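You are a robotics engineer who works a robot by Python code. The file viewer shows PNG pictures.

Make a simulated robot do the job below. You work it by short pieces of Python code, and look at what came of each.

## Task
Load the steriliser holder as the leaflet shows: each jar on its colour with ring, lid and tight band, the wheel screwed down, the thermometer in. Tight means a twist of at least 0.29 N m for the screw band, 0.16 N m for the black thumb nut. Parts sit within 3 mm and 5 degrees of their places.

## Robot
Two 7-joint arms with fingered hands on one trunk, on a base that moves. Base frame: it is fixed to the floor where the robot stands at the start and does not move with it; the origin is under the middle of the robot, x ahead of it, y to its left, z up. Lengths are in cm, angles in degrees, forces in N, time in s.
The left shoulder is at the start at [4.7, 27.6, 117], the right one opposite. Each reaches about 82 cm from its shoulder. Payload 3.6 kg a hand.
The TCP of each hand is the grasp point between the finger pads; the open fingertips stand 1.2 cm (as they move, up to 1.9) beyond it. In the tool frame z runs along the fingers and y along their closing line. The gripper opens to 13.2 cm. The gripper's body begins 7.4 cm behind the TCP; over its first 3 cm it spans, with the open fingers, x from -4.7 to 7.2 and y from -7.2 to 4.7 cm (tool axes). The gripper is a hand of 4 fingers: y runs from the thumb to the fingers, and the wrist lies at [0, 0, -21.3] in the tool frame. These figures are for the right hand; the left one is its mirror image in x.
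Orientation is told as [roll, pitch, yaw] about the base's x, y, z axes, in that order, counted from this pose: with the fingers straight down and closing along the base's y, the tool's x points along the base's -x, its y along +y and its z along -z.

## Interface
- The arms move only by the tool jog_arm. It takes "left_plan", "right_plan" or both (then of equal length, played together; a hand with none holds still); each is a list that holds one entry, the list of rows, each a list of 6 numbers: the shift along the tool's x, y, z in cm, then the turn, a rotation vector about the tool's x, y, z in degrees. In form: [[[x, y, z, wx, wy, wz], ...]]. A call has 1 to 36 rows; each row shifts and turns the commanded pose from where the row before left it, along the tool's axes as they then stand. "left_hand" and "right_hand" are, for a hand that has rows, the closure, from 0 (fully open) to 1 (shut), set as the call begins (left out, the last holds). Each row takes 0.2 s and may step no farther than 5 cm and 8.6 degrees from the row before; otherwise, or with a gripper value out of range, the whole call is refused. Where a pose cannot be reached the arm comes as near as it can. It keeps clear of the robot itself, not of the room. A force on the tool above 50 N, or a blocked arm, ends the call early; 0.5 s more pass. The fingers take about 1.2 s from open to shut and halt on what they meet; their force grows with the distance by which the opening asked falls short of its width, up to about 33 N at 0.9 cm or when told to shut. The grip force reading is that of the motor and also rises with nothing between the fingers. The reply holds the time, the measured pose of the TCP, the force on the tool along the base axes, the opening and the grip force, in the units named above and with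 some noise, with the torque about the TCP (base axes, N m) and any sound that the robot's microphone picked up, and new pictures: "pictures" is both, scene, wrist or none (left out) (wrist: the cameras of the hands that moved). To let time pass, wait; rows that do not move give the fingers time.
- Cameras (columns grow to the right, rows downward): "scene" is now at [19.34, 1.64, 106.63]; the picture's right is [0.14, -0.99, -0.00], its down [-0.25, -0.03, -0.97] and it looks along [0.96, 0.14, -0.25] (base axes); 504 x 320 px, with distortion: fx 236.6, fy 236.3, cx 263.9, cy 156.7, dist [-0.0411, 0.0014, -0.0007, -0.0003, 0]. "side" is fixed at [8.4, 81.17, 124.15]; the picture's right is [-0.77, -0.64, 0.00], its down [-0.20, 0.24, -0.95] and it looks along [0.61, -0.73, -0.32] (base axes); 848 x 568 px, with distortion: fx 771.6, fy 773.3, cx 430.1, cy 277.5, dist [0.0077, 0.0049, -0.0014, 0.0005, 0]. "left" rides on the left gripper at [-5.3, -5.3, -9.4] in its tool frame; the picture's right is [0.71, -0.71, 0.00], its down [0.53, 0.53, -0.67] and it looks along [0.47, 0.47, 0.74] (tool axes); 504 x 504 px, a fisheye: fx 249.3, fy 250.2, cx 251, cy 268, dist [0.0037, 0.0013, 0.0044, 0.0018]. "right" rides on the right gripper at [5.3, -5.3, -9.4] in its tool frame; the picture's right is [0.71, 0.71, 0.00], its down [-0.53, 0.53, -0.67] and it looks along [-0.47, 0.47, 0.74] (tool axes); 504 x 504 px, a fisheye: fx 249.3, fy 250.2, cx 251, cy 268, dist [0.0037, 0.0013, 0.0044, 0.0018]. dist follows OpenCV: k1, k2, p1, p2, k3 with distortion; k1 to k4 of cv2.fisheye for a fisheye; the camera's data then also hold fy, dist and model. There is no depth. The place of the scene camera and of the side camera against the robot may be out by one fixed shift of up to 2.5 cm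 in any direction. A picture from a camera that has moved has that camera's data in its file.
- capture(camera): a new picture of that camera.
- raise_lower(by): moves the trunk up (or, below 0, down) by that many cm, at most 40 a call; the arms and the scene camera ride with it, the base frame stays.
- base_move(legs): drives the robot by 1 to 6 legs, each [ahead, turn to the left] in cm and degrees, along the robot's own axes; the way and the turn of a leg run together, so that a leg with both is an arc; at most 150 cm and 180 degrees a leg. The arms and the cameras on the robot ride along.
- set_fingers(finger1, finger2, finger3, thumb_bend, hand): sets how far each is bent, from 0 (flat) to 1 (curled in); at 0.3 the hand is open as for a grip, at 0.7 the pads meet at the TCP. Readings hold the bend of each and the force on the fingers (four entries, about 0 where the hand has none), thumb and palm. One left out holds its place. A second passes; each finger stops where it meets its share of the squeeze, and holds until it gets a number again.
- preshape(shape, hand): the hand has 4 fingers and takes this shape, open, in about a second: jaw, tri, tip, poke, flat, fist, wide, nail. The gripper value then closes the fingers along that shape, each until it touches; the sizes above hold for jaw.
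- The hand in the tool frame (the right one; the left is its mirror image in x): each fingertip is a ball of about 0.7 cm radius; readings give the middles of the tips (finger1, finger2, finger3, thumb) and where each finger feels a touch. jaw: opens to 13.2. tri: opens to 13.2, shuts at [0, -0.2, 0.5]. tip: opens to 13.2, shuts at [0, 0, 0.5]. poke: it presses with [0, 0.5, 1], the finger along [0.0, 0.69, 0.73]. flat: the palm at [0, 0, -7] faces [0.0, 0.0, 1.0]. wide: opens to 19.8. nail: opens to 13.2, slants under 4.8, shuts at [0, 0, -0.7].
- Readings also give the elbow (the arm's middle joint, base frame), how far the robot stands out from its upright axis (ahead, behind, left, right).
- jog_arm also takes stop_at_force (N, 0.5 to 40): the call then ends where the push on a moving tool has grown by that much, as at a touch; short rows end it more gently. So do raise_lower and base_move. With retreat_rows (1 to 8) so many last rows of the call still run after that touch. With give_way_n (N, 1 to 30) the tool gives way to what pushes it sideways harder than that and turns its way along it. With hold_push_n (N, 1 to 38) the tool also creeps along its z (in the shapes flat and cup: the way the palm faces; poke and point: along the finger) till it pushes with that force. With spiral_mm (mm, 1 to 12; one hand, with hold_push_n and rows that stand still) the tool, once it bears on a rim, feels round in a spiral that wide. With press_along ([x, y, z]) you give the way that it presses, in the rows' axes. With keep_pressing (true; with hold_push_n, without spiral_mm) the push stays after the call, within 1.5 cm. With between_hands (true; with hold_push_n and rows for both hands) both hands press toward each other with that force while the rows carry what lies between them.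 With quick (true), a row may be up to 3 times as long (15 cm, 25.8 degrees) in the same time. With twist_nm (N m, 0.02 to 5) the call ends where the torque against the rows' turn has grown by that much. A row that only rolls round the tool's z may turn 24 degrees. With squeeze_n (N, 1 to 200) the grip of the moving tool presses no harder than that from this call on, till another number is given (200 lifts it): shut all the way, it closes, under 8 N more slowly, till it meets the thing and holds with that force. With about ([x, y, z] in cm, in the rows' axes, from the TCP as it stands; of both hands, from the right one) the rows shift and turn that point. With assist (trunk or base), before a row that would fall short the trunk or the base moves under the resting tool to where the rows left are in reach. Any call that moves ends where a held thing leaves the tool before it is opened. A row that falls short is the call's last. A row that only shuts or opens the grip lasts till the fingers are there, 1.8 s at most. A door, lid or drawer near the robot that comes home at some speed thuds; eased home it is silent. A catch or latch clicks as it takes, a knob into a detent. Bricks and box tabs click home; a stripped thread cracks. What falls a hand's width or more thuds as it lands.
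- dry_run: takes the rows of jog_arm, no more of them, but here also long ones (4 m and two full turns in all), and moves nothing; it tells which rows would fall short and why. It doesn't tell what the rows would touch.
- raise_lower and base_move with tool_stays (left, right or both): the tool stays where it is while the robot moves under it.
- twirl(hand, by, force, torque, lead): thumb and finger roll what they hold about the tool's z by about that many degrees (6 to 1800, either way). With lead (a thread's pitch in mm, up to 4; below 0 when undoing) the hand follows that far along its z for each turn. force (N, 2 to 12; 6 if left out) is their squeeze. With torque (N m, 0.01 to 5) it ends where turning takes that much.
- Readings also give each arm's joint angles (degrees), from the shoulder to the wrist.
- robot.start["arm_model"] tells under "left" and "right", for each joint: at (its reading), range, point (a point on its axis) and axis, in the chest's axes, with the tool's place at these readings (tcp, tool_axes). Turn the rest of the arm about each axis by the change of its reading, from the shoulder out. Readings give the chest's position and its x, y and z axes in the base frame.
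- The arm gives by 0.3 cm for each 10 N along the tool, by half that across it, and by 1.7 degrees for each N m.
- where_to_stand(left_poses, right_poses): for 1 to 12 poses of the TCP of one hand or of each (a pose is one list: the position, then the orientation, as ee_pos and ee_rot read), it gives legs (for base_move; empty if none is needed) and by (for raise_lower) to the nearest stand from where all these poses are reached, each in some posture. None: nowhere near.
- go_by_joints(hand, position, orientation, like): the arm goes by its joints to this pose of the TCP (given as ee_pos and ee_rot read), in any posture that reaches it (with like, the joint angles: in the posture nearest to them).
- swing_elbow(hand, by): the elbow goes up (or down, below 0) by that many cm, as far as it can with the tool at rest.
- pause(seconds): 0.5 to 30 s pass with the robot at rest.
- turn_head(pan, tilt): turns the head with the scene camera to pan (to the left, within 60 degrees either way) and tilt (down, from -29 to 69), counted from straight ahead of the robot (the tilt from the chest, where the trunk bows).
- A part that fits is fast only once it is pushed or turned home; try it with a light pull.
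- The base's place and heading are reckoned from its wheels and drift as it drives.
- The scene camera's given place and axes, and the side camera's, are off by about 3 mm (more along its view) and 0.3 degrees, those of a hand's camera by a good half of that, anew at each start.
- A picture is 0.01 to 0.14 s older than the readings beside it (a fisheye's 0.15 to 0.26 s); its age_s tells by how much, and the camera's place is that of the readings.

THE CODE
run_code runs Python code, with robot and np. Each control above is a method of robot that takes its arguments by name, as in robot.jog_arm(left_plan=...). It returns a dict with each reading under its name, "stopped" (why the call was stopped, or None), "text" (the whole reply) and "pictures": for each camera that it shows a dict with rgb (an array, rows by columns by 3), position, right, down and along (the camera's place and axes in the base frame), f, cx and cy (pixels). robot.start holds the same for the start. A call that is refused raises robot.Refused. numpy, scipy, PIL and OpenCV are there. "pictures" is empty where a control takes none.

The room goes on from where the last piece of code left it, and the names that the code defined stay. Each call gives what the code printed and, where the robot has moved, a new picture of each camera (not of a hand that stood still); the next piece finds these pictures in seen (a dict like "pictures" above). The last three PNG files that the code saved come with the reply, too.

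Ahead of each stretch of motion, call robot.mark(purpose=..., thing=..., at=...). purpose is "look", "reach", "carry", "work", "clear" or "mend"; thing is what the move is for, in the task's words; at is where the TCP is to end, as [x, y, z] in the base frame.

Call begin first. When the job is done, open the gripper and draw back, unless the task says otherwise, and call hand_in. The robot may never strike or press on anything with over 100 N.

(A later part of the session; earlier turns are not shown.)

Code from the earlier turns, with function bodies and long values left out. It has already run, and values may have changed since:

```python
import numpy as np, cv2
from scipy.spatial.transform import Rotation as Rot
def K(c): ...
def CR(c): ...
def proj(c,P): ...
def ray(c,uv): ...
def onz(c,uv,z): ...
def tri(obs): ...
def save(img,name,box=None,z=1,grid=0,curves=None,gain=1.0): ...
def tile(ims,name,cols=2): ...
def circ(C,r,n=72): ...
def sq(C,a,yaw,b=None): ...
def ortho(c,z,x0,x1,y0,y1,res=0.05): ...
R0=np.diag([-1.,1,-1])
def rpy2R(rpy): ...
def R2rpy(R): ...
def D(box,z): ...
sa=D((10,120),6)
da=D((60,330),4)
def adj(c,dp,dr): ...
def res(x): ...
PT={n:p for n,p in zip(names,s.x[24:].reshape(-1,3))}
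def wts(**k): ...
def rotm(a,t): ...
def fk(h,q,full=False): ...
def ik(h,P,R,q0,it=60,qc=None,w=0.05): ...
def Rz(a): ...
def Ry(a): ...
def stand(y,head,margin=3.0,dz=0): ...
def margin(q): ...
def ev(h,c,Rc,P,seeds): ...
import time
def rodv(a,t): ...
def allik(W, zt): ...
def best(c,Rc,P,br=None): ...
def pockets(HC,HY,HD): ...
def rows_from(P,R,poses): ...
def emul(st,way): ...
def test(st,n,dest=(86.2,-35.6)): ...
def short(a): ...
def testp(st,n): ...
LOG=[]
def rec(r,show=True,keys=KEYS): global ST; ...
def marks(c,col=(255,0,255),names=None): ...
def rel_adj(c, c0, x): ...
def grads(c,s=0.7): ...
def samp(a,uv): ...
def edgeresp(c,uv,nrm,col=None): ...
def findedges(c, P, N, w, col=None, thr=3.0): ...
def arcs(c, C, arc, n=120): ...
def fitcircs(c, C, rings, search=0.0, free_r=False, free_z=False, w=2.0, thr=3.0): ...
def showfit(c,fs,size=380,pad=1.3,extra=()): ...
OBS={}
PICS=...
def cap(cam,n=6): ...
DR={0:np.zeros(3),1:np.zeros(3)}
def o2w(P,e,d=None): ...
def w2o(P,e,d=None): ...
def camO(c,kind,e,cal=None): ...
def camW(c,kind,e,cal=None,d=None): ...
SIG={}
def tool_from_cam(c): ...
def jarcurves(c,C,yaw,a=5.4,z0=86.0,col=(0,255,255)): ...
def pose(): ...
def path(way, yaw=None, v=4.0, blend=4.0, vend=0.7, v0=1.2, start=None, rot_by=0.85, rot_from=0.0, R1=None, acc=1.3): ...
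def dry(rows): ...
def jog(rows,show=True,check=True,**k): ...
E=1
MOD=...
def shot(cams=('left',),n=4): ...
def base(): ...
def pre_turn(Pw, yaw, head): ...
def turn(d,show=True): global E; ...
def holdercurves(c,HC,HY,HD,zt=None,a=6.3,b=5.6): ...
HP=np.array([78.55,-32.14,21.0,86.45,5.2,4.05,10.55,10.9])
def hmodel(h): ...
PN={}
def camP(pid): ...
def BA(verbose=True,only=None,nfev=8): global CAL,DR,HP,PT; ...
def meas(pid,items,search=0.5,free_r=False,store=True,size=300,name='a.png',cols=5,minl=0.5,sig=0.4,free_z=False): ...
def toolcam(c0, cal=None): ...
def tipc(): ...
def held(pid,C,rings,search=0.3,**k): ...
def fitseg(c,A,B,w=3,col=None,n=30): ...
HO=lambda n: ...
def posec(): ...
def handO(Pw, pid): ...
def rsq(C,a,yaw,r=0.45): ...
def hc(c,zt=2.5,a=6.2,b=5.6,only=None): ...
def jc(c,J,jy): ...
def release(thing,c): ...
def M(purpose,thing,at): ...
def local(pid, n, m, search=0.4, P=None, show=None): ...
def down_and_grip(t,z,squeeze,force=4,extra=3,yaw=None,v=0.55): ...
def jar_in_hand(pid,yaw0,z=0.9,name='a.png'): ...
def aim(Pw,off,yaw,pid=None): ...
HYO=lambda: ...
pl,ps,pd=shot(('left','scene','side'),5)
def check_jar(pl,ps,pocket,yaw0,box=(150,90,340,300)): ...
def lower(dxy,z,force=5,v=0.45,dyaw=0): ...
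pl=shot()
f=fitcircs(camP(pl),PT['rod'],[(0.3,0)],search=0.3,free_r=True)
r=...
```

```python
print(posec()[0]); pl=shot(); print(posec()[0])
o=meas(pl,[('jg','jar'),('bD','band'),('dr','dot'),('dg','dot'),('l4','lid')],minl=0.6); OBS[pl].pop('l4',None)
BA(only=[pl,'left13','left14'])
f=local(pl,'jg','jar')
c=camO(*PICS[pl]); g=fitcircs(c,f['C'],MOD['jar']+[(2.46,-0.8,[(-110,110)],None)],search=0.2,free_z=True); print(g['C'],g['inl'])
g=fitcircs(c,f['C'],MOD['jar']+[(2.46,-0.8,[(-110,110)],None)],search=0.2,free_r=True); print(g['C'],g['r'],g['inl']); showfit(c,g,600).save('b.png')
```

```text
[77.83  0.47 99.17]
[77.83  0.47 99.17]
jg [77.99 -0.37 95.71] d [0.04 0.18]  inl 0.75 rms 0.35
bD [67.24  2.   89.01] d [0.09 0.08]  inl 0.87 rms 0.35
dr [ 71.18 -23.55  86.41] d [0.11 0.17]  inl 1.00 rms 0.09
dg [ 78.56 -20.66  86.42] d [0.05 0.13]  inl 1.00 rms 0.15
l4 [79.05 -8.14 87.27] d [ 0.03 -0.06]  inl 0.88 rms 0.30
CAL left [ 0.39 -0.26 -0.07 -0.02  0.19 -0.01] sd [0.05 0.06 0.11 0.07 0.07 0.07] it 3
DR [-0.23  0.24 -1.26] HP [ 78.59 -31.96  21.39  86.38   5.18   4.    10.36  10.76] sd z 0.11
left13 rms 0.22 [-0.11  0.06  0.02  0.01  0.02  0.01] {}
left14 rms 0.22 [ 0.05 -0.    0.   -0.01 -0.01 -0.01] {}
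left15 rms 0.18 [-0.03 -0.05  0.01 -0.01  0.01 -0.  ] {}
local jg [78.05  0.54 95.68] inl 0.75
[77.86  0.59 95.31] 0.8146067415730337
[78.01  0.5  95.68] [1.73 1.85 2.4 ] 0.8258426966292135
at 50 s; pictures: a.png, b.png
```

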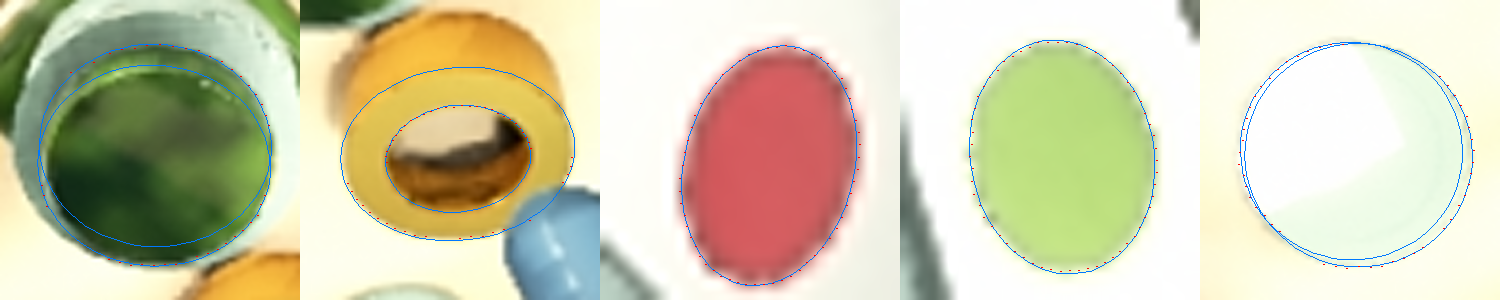

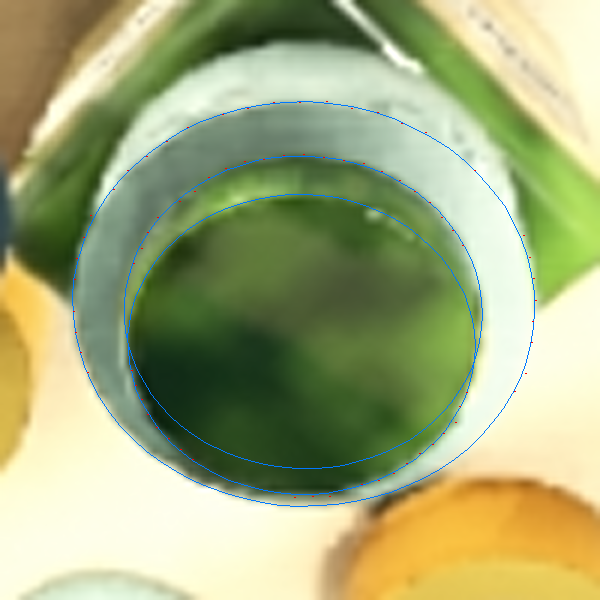

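```python
MOD['jar']=[(1.74,-0.1,(100,260),None),(1.85,-0.75,(-75,75),None)]
JARH=MOD['jar']+[(2.41,-0.8,[(-110,-60),(60,110),(-25,25)],None)]
r=down_and_grip([78.0,0.5],94.85,15)
pl=shot(); f,jy=jar_in_hand(pl,0); print(jy)
```

```text
clock 52.7; stopped None; ee_pos [78.08, 0.25, 94.94]; ee_rot [0.3, -0.1, 17.1]; contact_force [-0.6, -0.4, 0.3]; wrist_torque [0.0, -0.01, 0.02]; opening 7.08; finger_force 0.0; finger forces [0.1, 0.0, 0.0, 0.0, 0.0, 0.0]; fingertips [[-4.19, 0.05, 0.54], [0.09, 4.19, 0.54], [4.14, -0.05, 0.47], [-0.01, -4.11, 0.52]]; joint angles [50.5, 115.7, -83.1, 126.1, -87.8, 52.8, 4.9]; 
  * left joints allow a turn about the tool's z of [170.0, -160.0]
clock 54.6; stopped None; ee_pos [78.07, 0.2, 94.91]; ee_rot [0.3, -0.1, 17.1]; contact_force [-0.5, 0.1, 0.5]; wrist_torque [-0.03, 0.04, 0.0]; opening 4.39; finger_force 15.4; finger forces [12.8, 13.3, 12.3, 0.1, 11.2, 0.0]; fingertips [[-3.07, 0.13, 0.49], [0.02, 2.87, 0.52], [2.44, -0.01, 0.4], [0.02, -2.61, 0.4]]; joint angles [50.5, 115.7, -83.2, 126.1, -87.8, 52.7, 5.0]; 
  * left_mean force [0.02, -0.08, -0.11]
  * left_touch [[-2.64, 0.04, 0.52], [-0.16, 2.53, 0.48], [2.05, 0.17, 0.3], [-0.12, -2.24, 0.37]]
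  * right_mean force [0.02, 0.03, 0.1]
  * left joints allow a turn about the tool's z of [170.0, -160.0]
cam tcp [78.1   0.51 94.82]
tips [0.31 0.13] cam [0.07 0.17 0.93] inl 0.93 edges [[ 0.16  0.71 30.  ]
 [-0.09  6.37 30.  ]]
3.5441407735209984
at 55 s; pictures: scene, left, side, a.png
```

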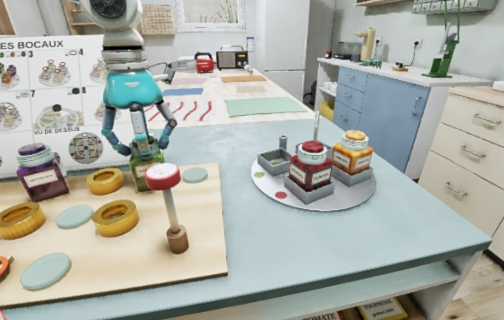

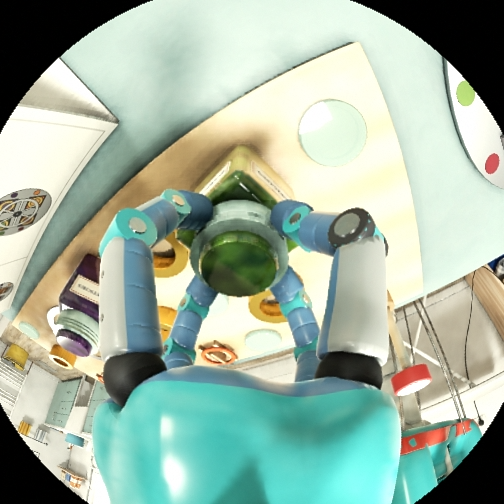

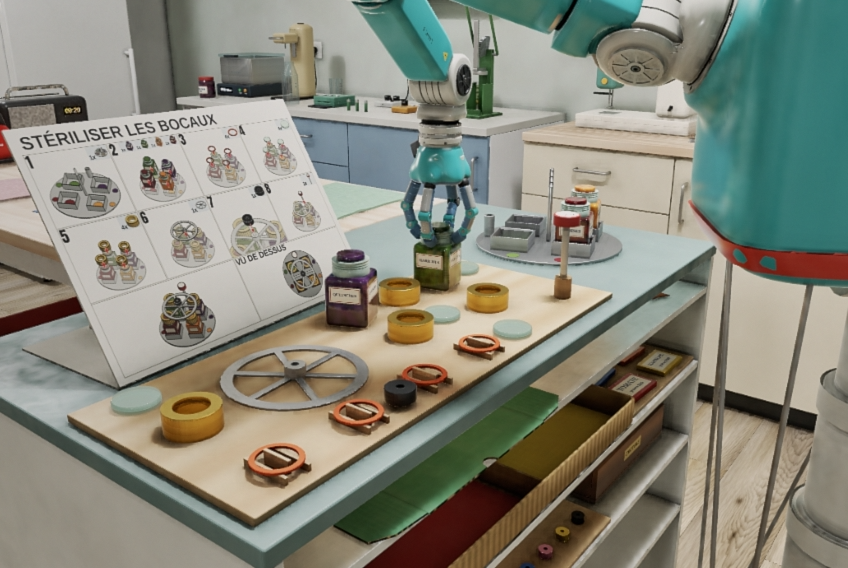

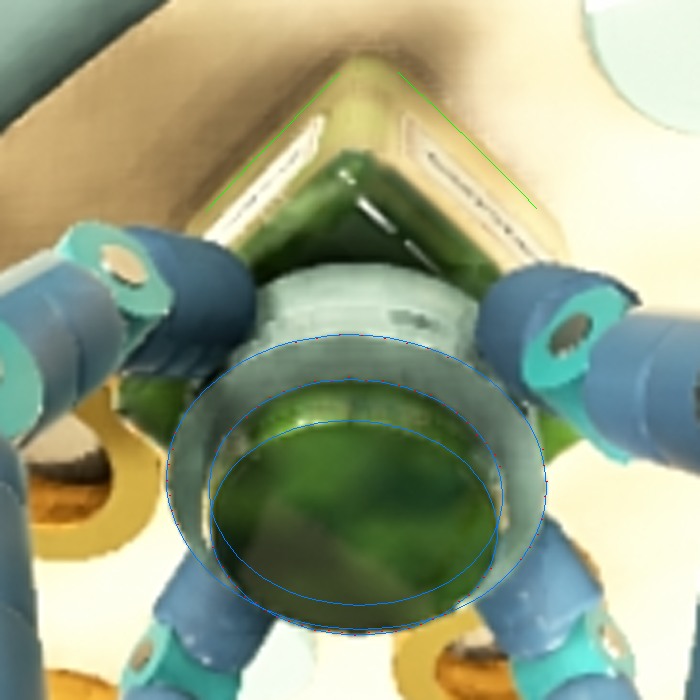

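```python
def lite(c): return {k:v for k,v in c.items() if k[0]!='_' and k!='rgb'}
f8=fitcircs(toolcam(PICS['left8'][0]),[0.5,0.05,0.93],JARH,search=0.2); f12=fitcircs(toolcam(PICS['left12'][0]),[0.15,0.45,0.85],JARH,search=0.2); f16=fitcircs(toolcam(PICS[pl][0]),[0.07,0.17,0.9],JARH,search=0.2)
TOOLOBS=[(lite(PICS['left8'][0]),np.array([-0.68,0.06,-0.93]),f8['uv'],1.0),(lite(PICS['left12'][0]),np.array([-0.37,0.40,-0.85]),f12['uv'],1.0),(lite(PICS[pl][0]),np.array([-0.31,0.13,-0.9]),f16['uv'],1.0)]
BA(only=['left15'])
f,_=jar_in_hand(pl,0,name=None)
yaw=HYO()-0.7; t=aim(hmodel(HP)['pg'],f['C'],yaw,'left14'); print(t,yaw)
p,R=posec(); M('carry','green jar',[t[0],t[1],94.5])
rows=path([[p[0],p[1],100.8],[t[0],t[1],101.2],[t[0],t[1],97.9]],yaw=yaw,v=3.0,v0=0.6,vend=0.2,start=(p,R),blend=3.2,acc=0.42,rot_from=0.25)
r=jog(rows); print(posec()[0]); time.sleep(1.5); print(posec()[0])
```

```text
CAL left [ 0.27 -0.37 -0.01 -0.04  0.2  -0.01] sd [0.03 0.03 0.1  0.06 0.07 0.07] it 4
DR [-0.22  0.22 -1.27] HP [ 78.7  -31.94  21.39  86.25   5.19   4.    10.37  10.77] sd z 0.09
left15 rms 0.17 [-0.02 -0.06  0.01 -0.02  0.01 -0.  ] {}
tips [0.31 0.13] cam [0.18 0.22 0.81] inl 0.94 edges [[ 0.16  0.68 30.  ]
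 [ 0.09 -0.48 30.  ]]
[ 82.08 -24.34   0.  ] 21.96149035545037
clock 58.5; stopped None; ee_pos [82.1, -24.67, 98.03]; ee_rot [-0.4, -0.2, 22.0]; contact_force [0.5, 0.3, -2.4]; wrist_torque [-0.01, 0.01, 0.0]; opening 4.33; finger_force 14.9; finger forces [13.3, 13.6, 11.2, 0.0, 11.1, 0.0]; fingertips [[-3.07, 0.13, 0.49], [0.02, 2.87, 0.52], [2.44, -0.01, 0.4], [0.02, -2.61, 0.4]]; joint angles [70.7, 75.3, -76.3, 93.0, -86.3, 77.5, 19.9]; 
  * left_touch [[-2.7, 0.05, 0.48], [-0.16, 2.52, 0.52], [2.11, 0.14, 0.44], [-0.08, -2.2, 0.38]]
  * left joints allow a turn about the tool's z of [190.0, -150.0]
[ 82.14 -24.54  98.07]
[ 82.14 -24.54  98.07]
at 58 s; pictures: scene, left, side
```

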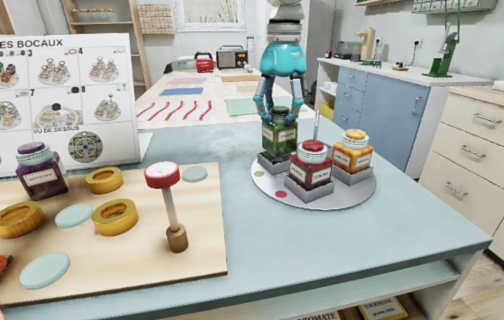

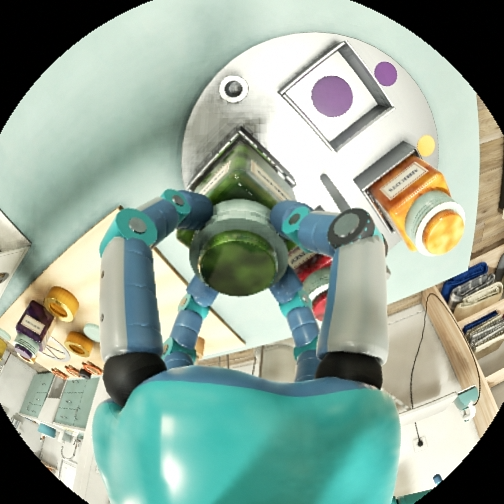

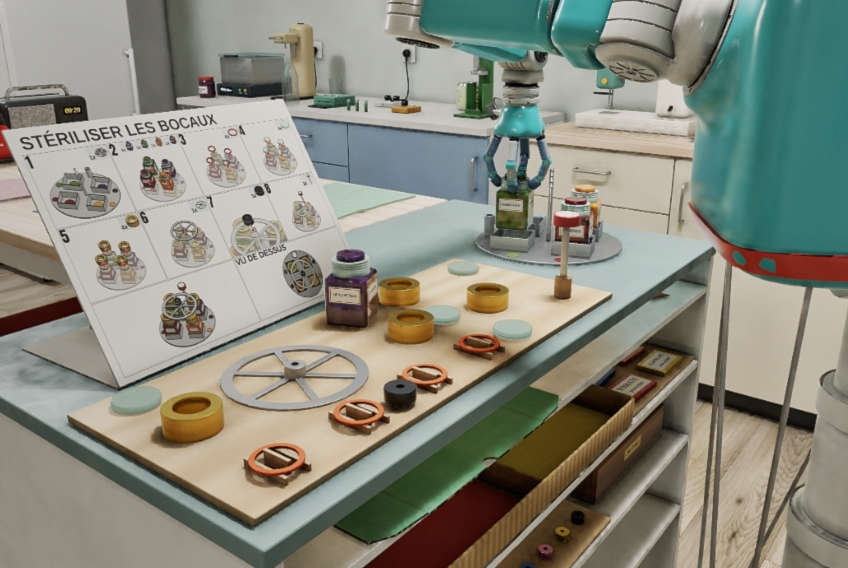

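```python
for l in LOG[-13:]:
    A=np.array(l['chest axes']); H=Rz(-l['robot x, y, heading'][2])@A.T; e=Rot.from_matrix(H).as_euler('xyz',degrees=True)
    print(l['clock'],l['chest position'],e,l['robot x, y, heading'],l['right_ee_pos'],l['left_ee_pos'],l['left_ee_rot'])
pl,ps=shot(('left','scene'),5)
o=meas(pl,[('pp','big'),('dp','dot'),('tube','tube'),('Jo','jar')],sig=0.25,name=None,minl=0.6)
BA(only=[pl]); print(PT['Jo'])
J,jyw=check_jar(pl,ps,'pg',0.3)
```

```text
27.3 [21.54, -8.34, 122.62] [-0.01  0.61  0.12] [21.16, -7.79, -55.8] [30.25, -49.22, 114.82] [76.03, -37.85, 98.06] [0.0, -0.2, -4.6]
30.1 [21.5, -8.32, 122.62] [0.   0.6  0.12] [21.16, -7.79, -55.8] [30.13, -49.1, 114.75] [75.96, -37.81, 94.51] [0.0, -0.2, -4.6]
31.5 [21.51, -8.32, 122.62] [-0.    0.6   0.12] [21.16, -7.79, -55.8] [30.07, -49.13, 114.96] [75.9, -37.66, 94.45] [0.0, 0.4, -4.6]
35.0 [21.49, -8.29, 122.62] [0.   0.58 0.12] [21.16, -7.79, -55.8] [30.05, -49.1, 114.92] [70.84, -4.57, 99.29] [-0.1, -0.2, 8.2]
37.1 [21.51, -8.3, 122.62] [-0.01  0.59  0.13] [21.16, -7.79, -55.8] [30.07, -49.11, 114.91] [70.6, -4.86, 95.14] [-0.1, -0.1, 8.2]
39.4 [21.49, -8.3, 122.62] [0.   0.59 0.13] [21.16, -7.79, -55.8] [30.06, -49.11, 114.92] [70.43, -4.86, 94.93] [-0.1, -0.1, 8.2]
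42.9 [21.54, -8.37, 122.39] [-0.01  0.63  0.13] [21.16, -7.79, -55.8] [30.1, -49.13, 114.91] [72.7, -28.69, 97.58] [0.4, 0.1, 20.5]
45.2 [21.6, -8.42, 122.34] [0.02 0.62 0.13] [21.16, -7.79, -55.8] [30.05, -49.14, 114.91] [72.76, -28.66, 94.68] [-0.4, 0.1, 20.2]
46.8 [21.64, -8.41, 122.33] [-0.    0.62  0.13] [21.16, -7.79, -55.8] [30.08, -49.13, 114.91] [72.68, -28.7, 94.54] [-0.3, 0.0, 20.2]
50.4 [21.62, -8.38, 122.33] [-0.    0.61  0.13] [21.16, -7.79, -55.8] [30.06, -49.1, 114.92] [77.94, 0.46, 99.15] [-0.2, -0.1, 17.1]
52.7 [21.6, -8.37, 122.33] [-0.    0.6   0.13] [21.16, -7.79, -55.8] [30.04, -49.09, 114.93] [78.08, 0.25, 94.94] [0.3, -0.1, 17.1]
54.6 [21.62, -8.39, 122.33] [0.   0.61 0.13] [21.16, -7.79, -55.8] [30.06, -49.11, 114.92] [78.07, 0.2, 94.91] [0.3, -0.1, 17.1]
58.5 [21.57, -8.41, 122.18] [-0.01  0.65  0.13] [21.16, -7.79, -55.8] [30.09, -49.13, 114.91] [82.1, -24.67, 98.03] [-0.4, -0.2, 22.0]
pp [ 85.39 -34.96  86.25] d [-0.03 -0.09]  inl 1.00 rms 0.21
dp [ 86.15 -40.27  86.24] d [-0.05 -0.13]  inl 1.00 rms 0.26
tube [ 88.73 -28.07  90.15] d [ 0.   -0.07]  inl 1.00 rms 0.27
Jo [ 75.83 -38.75  95.46] d [-0.06 -0.1 ]  inl 0.97 rms 0.21
CAL left [ 0.28 -0.37 -0.03 -0.04  0.18 -0.01] sd [0.03 0.03 0.1  0.06 0.07 0.07] it 3
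DR [-0.23  0.23 -1.28] HP [ 78.7  -31.94  21.35  86.28   5.19   4.    10.37  10.78] sd z 0.08
left17 rms 0.11 [ 0.01  0.05 -0.04  0.02 -0.01  0.01] {}
[ 75.87 -38.67  95.46]
tips [0.31 0.13] cam [0.22 0.22 0.8 ] inl 0.90 edges [[ 0.17  0.07 30.  ]
 [-0.07 -0.84 30.  ]]
tcp [ 82.14 -24.54  98.07] [-0.39 -0.   21.93] jar [ 81.66 -25.32  98.83] 20.6 pocket [ 81.64 -25.22] 21.4 move [-0.02  0.1 ]
at 58 s; pictures: a.png
```

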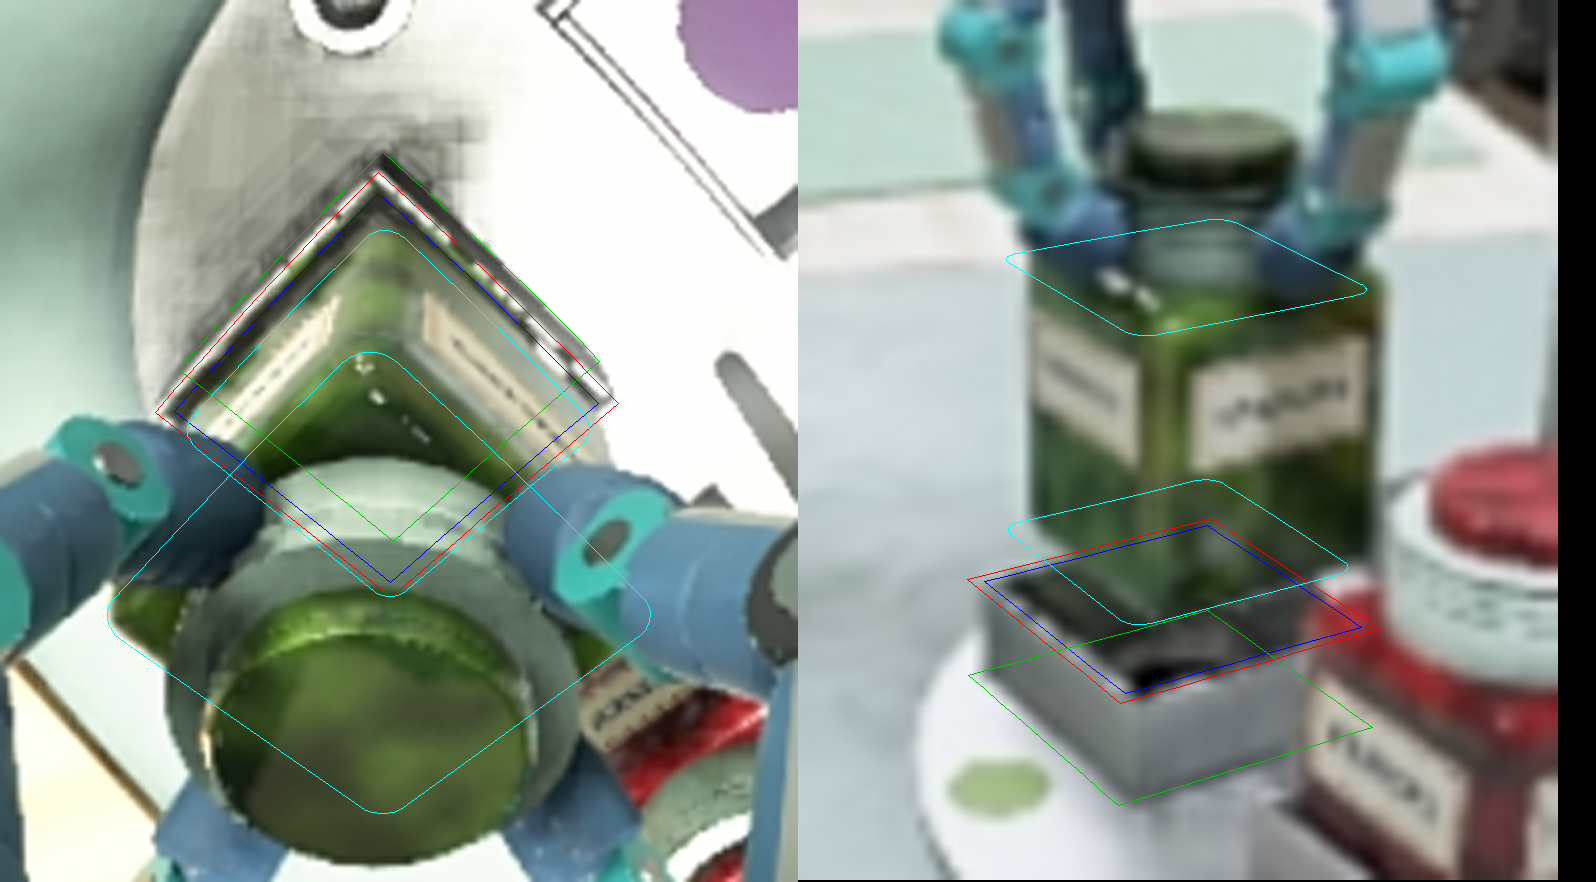

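```python
r=lower([0.0,0.22],94.1,dyaw=0.6)
```

```text
clock 61.2; stopped stopped in row 10 (left hand): the force on the tool changed by as much as was asked; the commanded pose now lies on the row's line, as far along as the tool got; ee_pos [81.98, -24.52, 94.38]; ee_rot [0.3, -0.3, 22.5]; contact_force [-0.3, -0.2, 0.7]; wrist_torque [0.01, 0.02, -0.01]; opening 4.38; finger_force 14.6; finger forces [14.3, 14.2, 11.3, 0.0, 11.9, 0.1]; fingertips [[-3.07, -0.08, 0.41], [0.02, 2.87, 0.52], [2.44, -0.01, 0.4], [0.02, -2.61, 0.4]]; joint angles [67.5, 73.3, -77.4, 91.7, -88.6, 74.3, 20.5]; 
  * left_touch [[-2.76, 0.09, 0.33], [-0.08, 2.47, 0.48], [2.08, 0.18, 0.36], [-0.15, -2.23, 0.37]]
  * left joints allow a turn about the tool's z of [190.0, -150.0]
  * stopped in row 10 (left hand) the force on the tool changed by as much as was asked; the commanded pose now lies on the row's line, as far along as the tool got
cam tcp [ 81.94 -24.25  94.54]
at 61 s; pictures: scene, left, side
```

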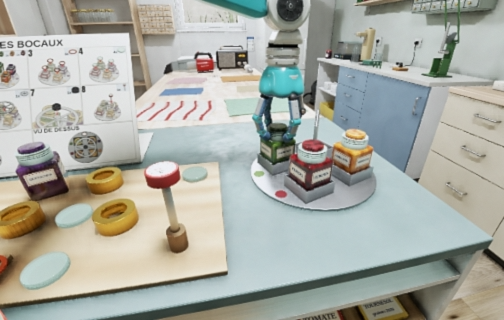

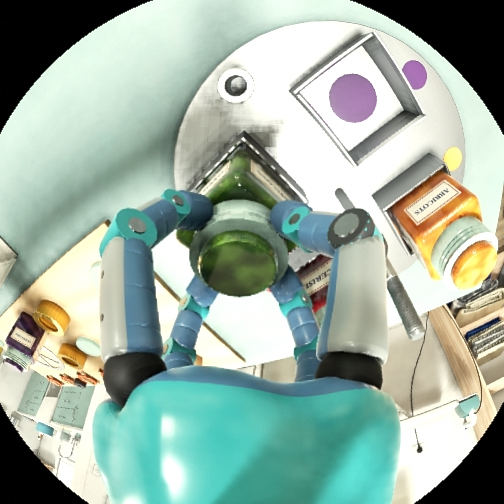

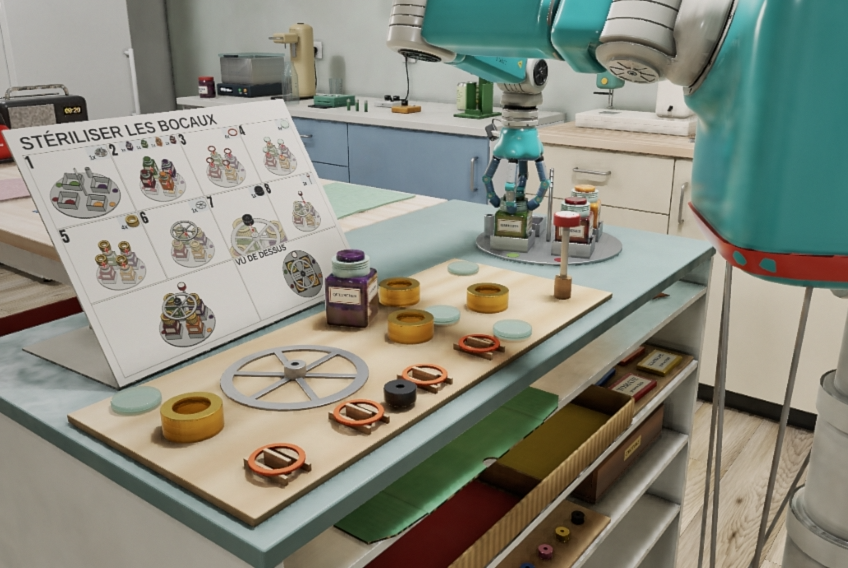

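```python
pl=shot(); o=meas(pl,[('pp','big'),('dp','dot'),('tube','tube')],sig=0.25,name=None,minl=0.6)
r=release('green jar',0.47)
p,R=posec(); t=w2o(PT['jp'],E); tp=w2o(np.r_[hmodel(HP)['pp'],0],E); print(t,tp)
def dryway(way,start=None):
    P,R=start or posec(); return dry(rows_from(P,R,[(np.array(w[:3],float),rpy2R([0,0,w[3]])) for w in way]))
a=dryway([[p[0],p[1],102,22.5],[t[0],t[1],102,24.5],[t[0],t[1],94.8,24.5],[t[0],t[1],101,24.5],[84,-12,106,23],[tp[0],tp[1],106,22.6],[tp[0],tp[1],94.3,22.6]]); print(a)
if max(r['left_finger forces'])<0.5 and not a:
    M('reach','purple jar',[t[0],t[1],94.9])
    rows=path([[p[0],p[1],102],[t[0],t[1],102],[t[0],t[1],99.3]],yaw=24.5,v=4,v0=0.7,vend=0.3,start=(p,R),blend=4,acc=0.55,rot_from=0.25)
    r=jog(rows); print(posec()[0])
```

```text
pp [ 85.28 -34.92  86.28] d [-0.14 -0.04]  inl 1.00 rms 0.17
dp [ 86.03 -40.23  86.29] d [-0.15 -0.08]  inl 0.91 rms 0.34
tube [ 88.62 -28.06  90.17] d [-0.12 -0.04]  inl 1.00 rms 0.35
opened 62.4 6.92 [0.1, 0.0, 0.1, 0.0, 0.0, 0.0] [1.6, -0.8, -0.1] [[-4.11, -0.04, 0.5], [-0.1, 4.1, 0.46], [4.13, 0.01, 0.49], [-0.02, -4.07, 0.46]]
[77.25 18.38 95.57] [ 86.23 -33.68   0.  ]
None
clock 66.6; stopped None; ee_pos [77.04, 18.28, 99.05]; ee_rot [-0.1, -0.1, 24.5]; contact_force [-0.1, -0.4, 0.1]; wrist_torque [0.01, 0.02, -0.02]; opening 6.96; finger_force 0.1; finger forces [0.0, 0.1, 0.0, 0.0, 0.0, 0.0]; fingertips [[-4.11, -0.04, 0.5], [-0.03, 4.22, 0.49], [4.13, 0.01, 0.49], [-0.02, -4.07, 0.46]]; joint angles [56.4, 143.6, -105.2, 123.7, -73.3, 46.5, -29.2]; 
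  * left joints allow a turn about the tool's z of [140.0, -270.0]
[77.01 18.45 99.13]
at 67 s; pictures: scene, left, side
```

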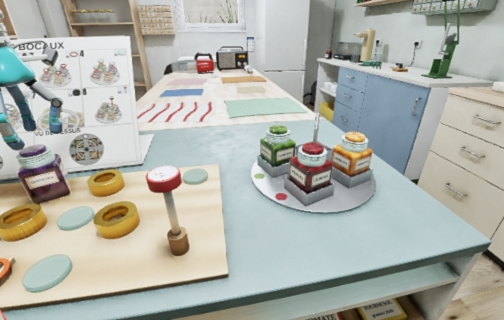

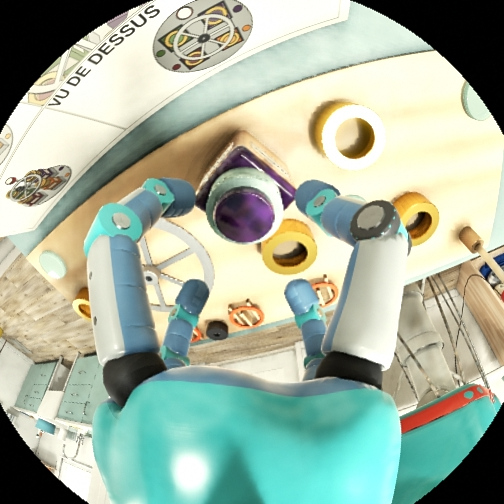

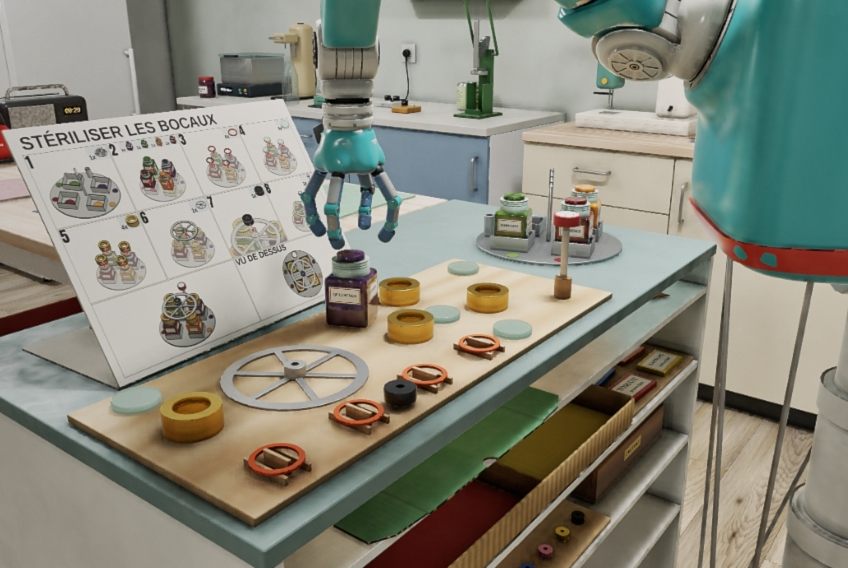

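```python
pl=shot(); PLEAF=pl
o=meas(pl,[('jp','jar'),('bC','band'),('bB','band'),('r3','ring')],minl=0.6,name=None); OBS[pl].pop('r3',None)
BA(only=[pl])
f=local(pl,'jp','jar')
c=camP(pl); A=PT['cFR']*0+[98.6,47.8,112.4]
A=tri([(camP('scene0'),(162.5,77.5)),(camP('side0'),(2.5,129.5))])[0]; B=tri([(camP('scene0'),(287.5,77)),(camP('side0'),(282,99))])[0]; Cc=tri([(camP('scene0'),sa(840,266)),(camP('side0'),da(238,232))])[0]
LEAF=(A,B,Cc); print(LEAF)
u=np.linspace(0.6,0.9,700)[None,:,None]; v=np.linspace(0.68,1,520)[:,None,None]
uv=proj(c,A+u*(B-A)+v*(Cc-A)).astype(np.float32)
save(cv2.remap(c['rgb'],uv[...,0],uv[...,1],cv2.INTER_CUBIC),'b.png')
r=down_and_grip(f['C'],94.8,15)
pl=shot(); f,jy=jar_in_hand(pl,0); print(jy)
```

```text
jp [77.58 17.47 95.57] d [-0.02  0.11]  inl 0.92 rms 0.24
bC [78.06  7.9  88.88] d [-0.01  0.04]  inl 0.90 rms 0.38
bB [68.54 16.4  88.87] d [0.05 0.05]  inl 1.00 rms 0.21
r3 [59.18 25.23 87.51] d [0.47 0.17]  inl 0.56 rms 0.30
CAL left [ 0.28 -0.37 -0.05 -0.05  0.18 -0.01] sd [0.03 0.03 0.1  0.06 0.06 0.06] it 3
DR [-0.21  0.21 -1.27] HP [ 78.71 -31.97  21.34  86.3    5.19   3.99  10.37  10.78] sd z 0.08
left19 rms 0.18 [-0.   -0.03 -0.01 -0.    0.01  0.  ] {}
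local jp [77.25 18.48 95.59] inl 0.93
(array([ 98.29,  48.1 , 112.3 ]), array([102.86,   6.2 , 112.24]), array([83.7 , 46.58, 86.01]))
clock 68.9; stopped None; ee_pos [77.25, 18.5, 94.75]; ee_rot [-0.3, 0.2, 24.6]; contact_force [0.7, -0.5, -0.8]; wrist_torque [-0.01, 0.0, 0.01]; opening 6.96; finger_force 0.1; finger forces [0.0, 0.1, 0.0, 0.0, 0.0, 0.0]; fingertips [[-4.11, -0.04, 0.5], [-0.03, 4.22, 0.49], [4.13, 0.01, 0.49], [-0.02, -4.07, 0.46]]; joint angles [57.0, 137.1, -112.6, 121.3, -77.1, 38.9, -26.5]; 
  * left joints allow a turn about the tool's z of [140.0, -300.0]
clock 71.2; stopped None; ee_pos [77.26, 18.47, 94.72]; ee_rot [-0.4, 0.3, 24.4]; contact_force [0.5, 0.4, 0.3]; wrist_torque [0.01, 0.01, -0.04]; opening 4.39; finger_force 15.4; finger forces [12.7, 12.8, 12.1, 0.0, 13.1, 0.0]; fingertips [[-2.85, 0.02, 0.48], [-0.08, 2.8, 0.42], [2.75, -0.03, 0.51], [-0.07, -2.85, 0.44]]; joint angles [57.0, 137.0, -112.6, 121.4, -77.1, 38.8, -26.5]; 
  * left_mean force [-0.03, -0.09, 0.17]
  * left_touch [[-2.5, -0.03, 0.52], [-0.02, 2.27, 0.48], [2.3, 0.02, 0.55], [-0.12, -2.42, 0.54]]
  * right_mean force [0.07, -0.05, 0.0]
  * left joints allow a turn about the tool's z of [140.0, -300.0]
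cam tcp [77.23 18.43 94.78]
tips [ 0.05 -0.03] cam [-0.01 -0.01  0.88] inl 0.90 edges [[ 0.1   4.89 30.  ]
 [-0.15  5.99 30.  ]]
5.4372645403014594
at 71 s; pictures: scene, left, side, b.png, a.png
```

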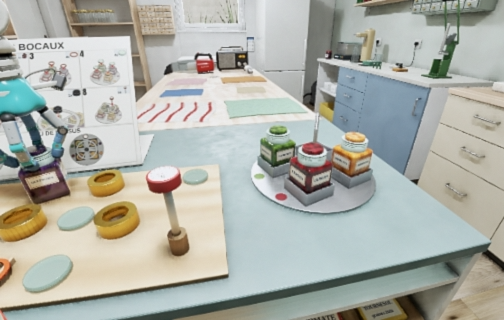

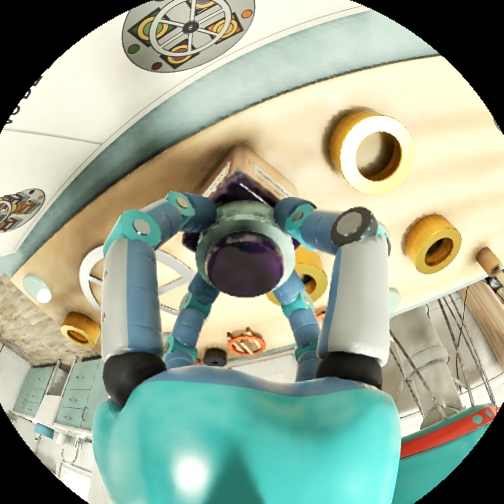

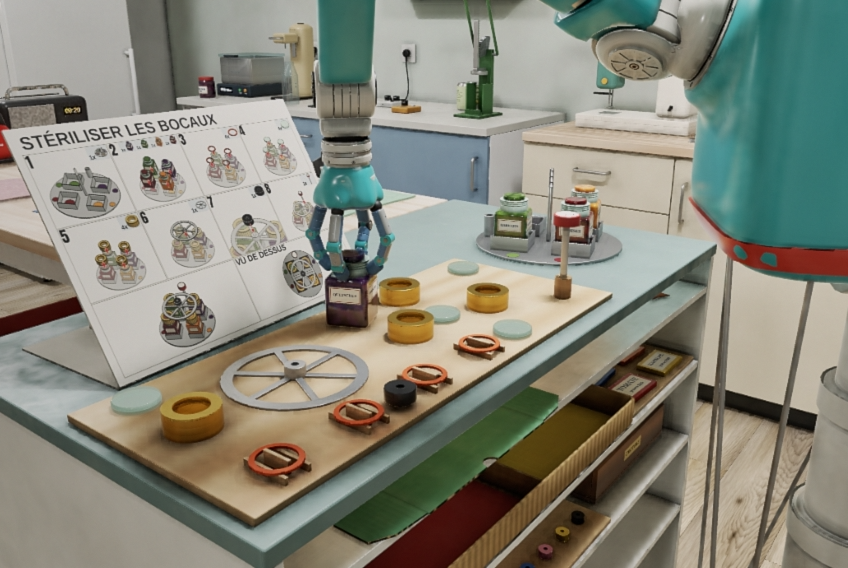

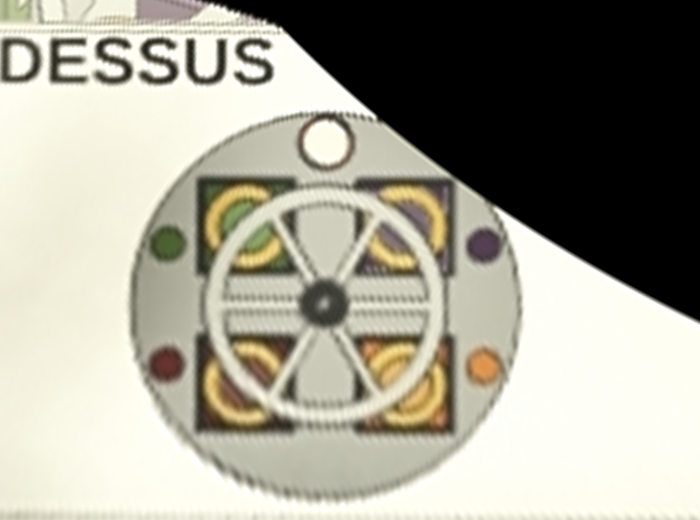

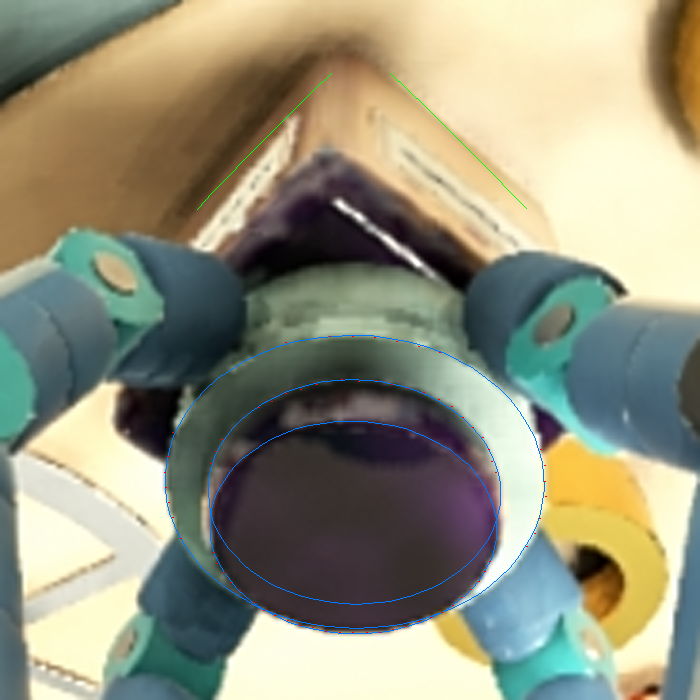

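```python
yaw=HYO()-4.8; t=aim(hmodel(HP)['pp'],[0.02,-0.1],yaw,'left18'); print(t,yaw)
p,R=posec(); M('carry','purple jar',[t[0],t[1],94.4])
rows=path([[p[0],p[1],100.5],[81,-8,106],[t[0],t[1],106],[t[0],t[1],97.7]],yaw=yaw,v=3.8,v0=0.6,vend=0.25,start=(p,R),blend=3.2,acc=0.42,rot_from=0.2)
print(len(rows)); r=jog(rows); print(posec()[0])
pl,ps,pd=shot(('left','scene','side'),5)
```

```text
[ 86.08 -33.64   0.03] 17.805155164172128
25
clock 76.7; stopped None; ee_pos [86.24, -33.75, 97.56]; ee_rot [0.1, -0.1, 18.2]; contact_force [-0.1, 0.8, -2.7]; wrist_torque [0.02, -0.02, 0.01]; opening 4.41; finger_force 15.1; finger forces [12.7, 12.3, 12.4, 0.1, 12.8, 0.0]; fingertips [[-2.85, 0.02, 0.48], [-0.08, 2.8, 0.42], [2.62, -0.04, 0.5], [-0.07, -2.85, 0.44]]; joint angles [73.0, 54.8, -72.7, 60.2, -89.0, 82.6, 3.4]; 
  * left_touch [[-2.53, 0.04, 0.47], [0.01, 2.38, 0.47], [2.25, -0.02, 0.57], [-0.05, -2.34, 0.53]]
  * left joints allow a turn about the tool's z of [170.0, -170.0]
[ 86.34 -33.57  97.42]
at 77 s; pictures: scene, left, side
```

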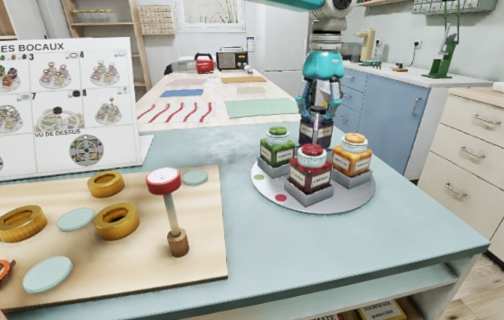

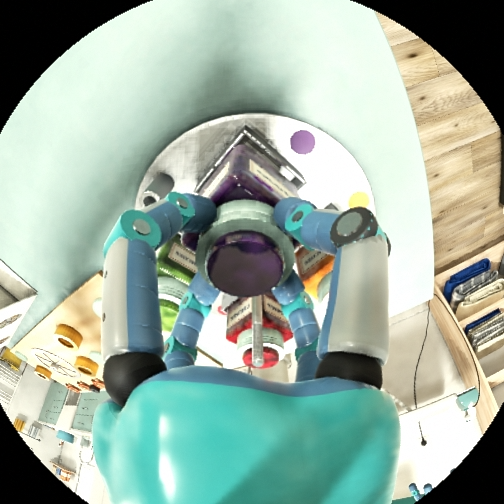

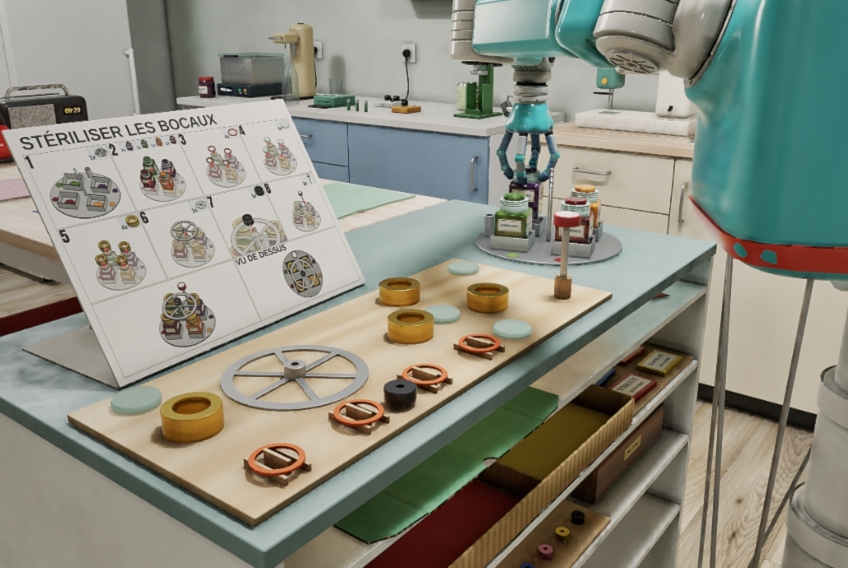

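```python
MOD['plate']=[(12.95,0,(-100,100),None)]
o=meas(pl,[('dp','dot'),('do','dot')],sig=0.25,name=None,minl=0.5)
f=fitcircs(camP('left18'),np.r_[HP[:2],HP[3]],MOD['plate'],search=0.2,free_r=True); print(f['C'],f['r'],f['inl'])
f=fitcircs(camP(pl),np.r_[HP[:2],HP[3]],[(f['r'][0],0,(-75,75),None)],search=0.2); print(f['C'],f['r'],f['inl'],HP)
BA(only=[pl])
J,jyw=check_jar(pl,ps,'pp',4.8,box=(150,100,340,300))
```

```text
dp [ 86.31 -40.27  86.32] d [ 0.11 -0.08]  inl 1.00 rms 0.27
do [ 78.89 -43.18  86.3 ] d [ 0.12 -0.09]  inl 0.77 rms 0.20
[ 78.59 -31.94  86.3 ] [12.8] 0.6865671641791045
[ 78.78 -31.94  86.3 ] [12.8] 0.76 [ 78.71 -31.97  21.34  86.3    5.19   3.99  10.37  10.78]
CAL left [ 0.28 -0.37 -0.07 -0.05  0.17 -0.02] sd [0.03 0.03 0.1  0.06 0.06 0.06] it 2
DR [-0.2   0.2  -1.27] HP [ 78.73 -31.99  21.34  86.3    5.19   4.    10.38  10.79] sd z 0.08
left21 rms 0.09 [-0.07  0.06  0.02  0.01  0.02 -0.01] {}
tips [ 0.11 -0.03] cam [ 0.04 -0.05  0.91] inl 0.86 edges [[ 0.01  1.57 30.  ]
 [-0.17  1.11 30.  ]]
tcp [ 86.34 -33.57  97.42] [-0.   -0.1  18.21] jar [ 85.53 -34.78  98.35] 23.1 pocket [ 85.46 -34.94] 21.3 move [-0.07 -0.16]
at 77 s; pictures: a.png
```

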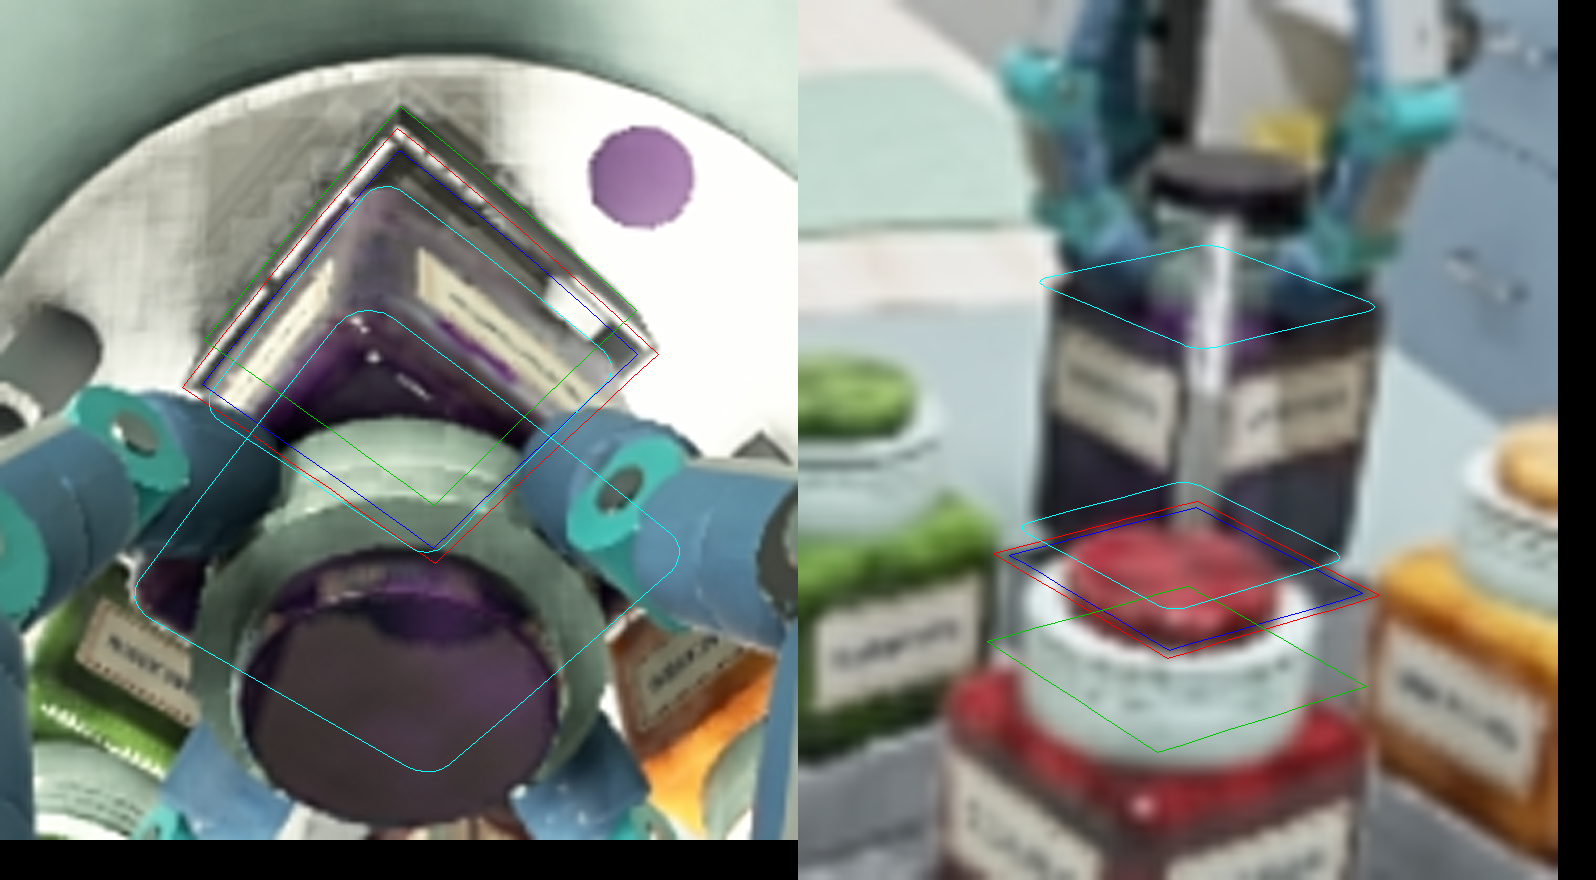

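```python
r=lower([-0.03,-0.14],94.0,dyaw=-1.5)
```

```text
clock 79.2; stopped stopped in row 9 (left hand): the force on the tool changed by as much as was asked; the commanded pose now lies on the row's line, as far along as the tool got; ee_pos [86.29, -33.93, 94.5]; ee_rot [0.3, 0.0, 16.4]; contact_force [-1.5, 2.3, 0.4]; wrist_torque [0.02, -0.01, 0.03]; opening 4.37; finger_force 15.0; finger forces [12.8, 13.2, 12.7, 0.0, 13.2, 0.0]; fingertips [[-2.85, 0.02, 0.48], [-0.08, 2.8, 0.42], [2.62, -0.04, 0.5], [-0.07, -2.85, 0.44]]; joint angles [70.9, 52.3, -73.3, 57.1, -89.8, 80.0, 0.4]; 
  * left_touch [[-2.5, -0.01, 0.5], [0.01, 2.38, 0.53], [2.34, 0.02, 0.48], [0.0, -2.43, 0.55]]
  * left joints allow a turn about the tool's z of [170.0, -170.0]
  * stopped in row 9 (left hand) the force on the tool changed by as much as was asked; the commanded pose now lies on the row's line, as far along as the tool got
cam tcp [ 86.19 -33.73  94.41]
at 79 s; pictures: scene, left, side
```

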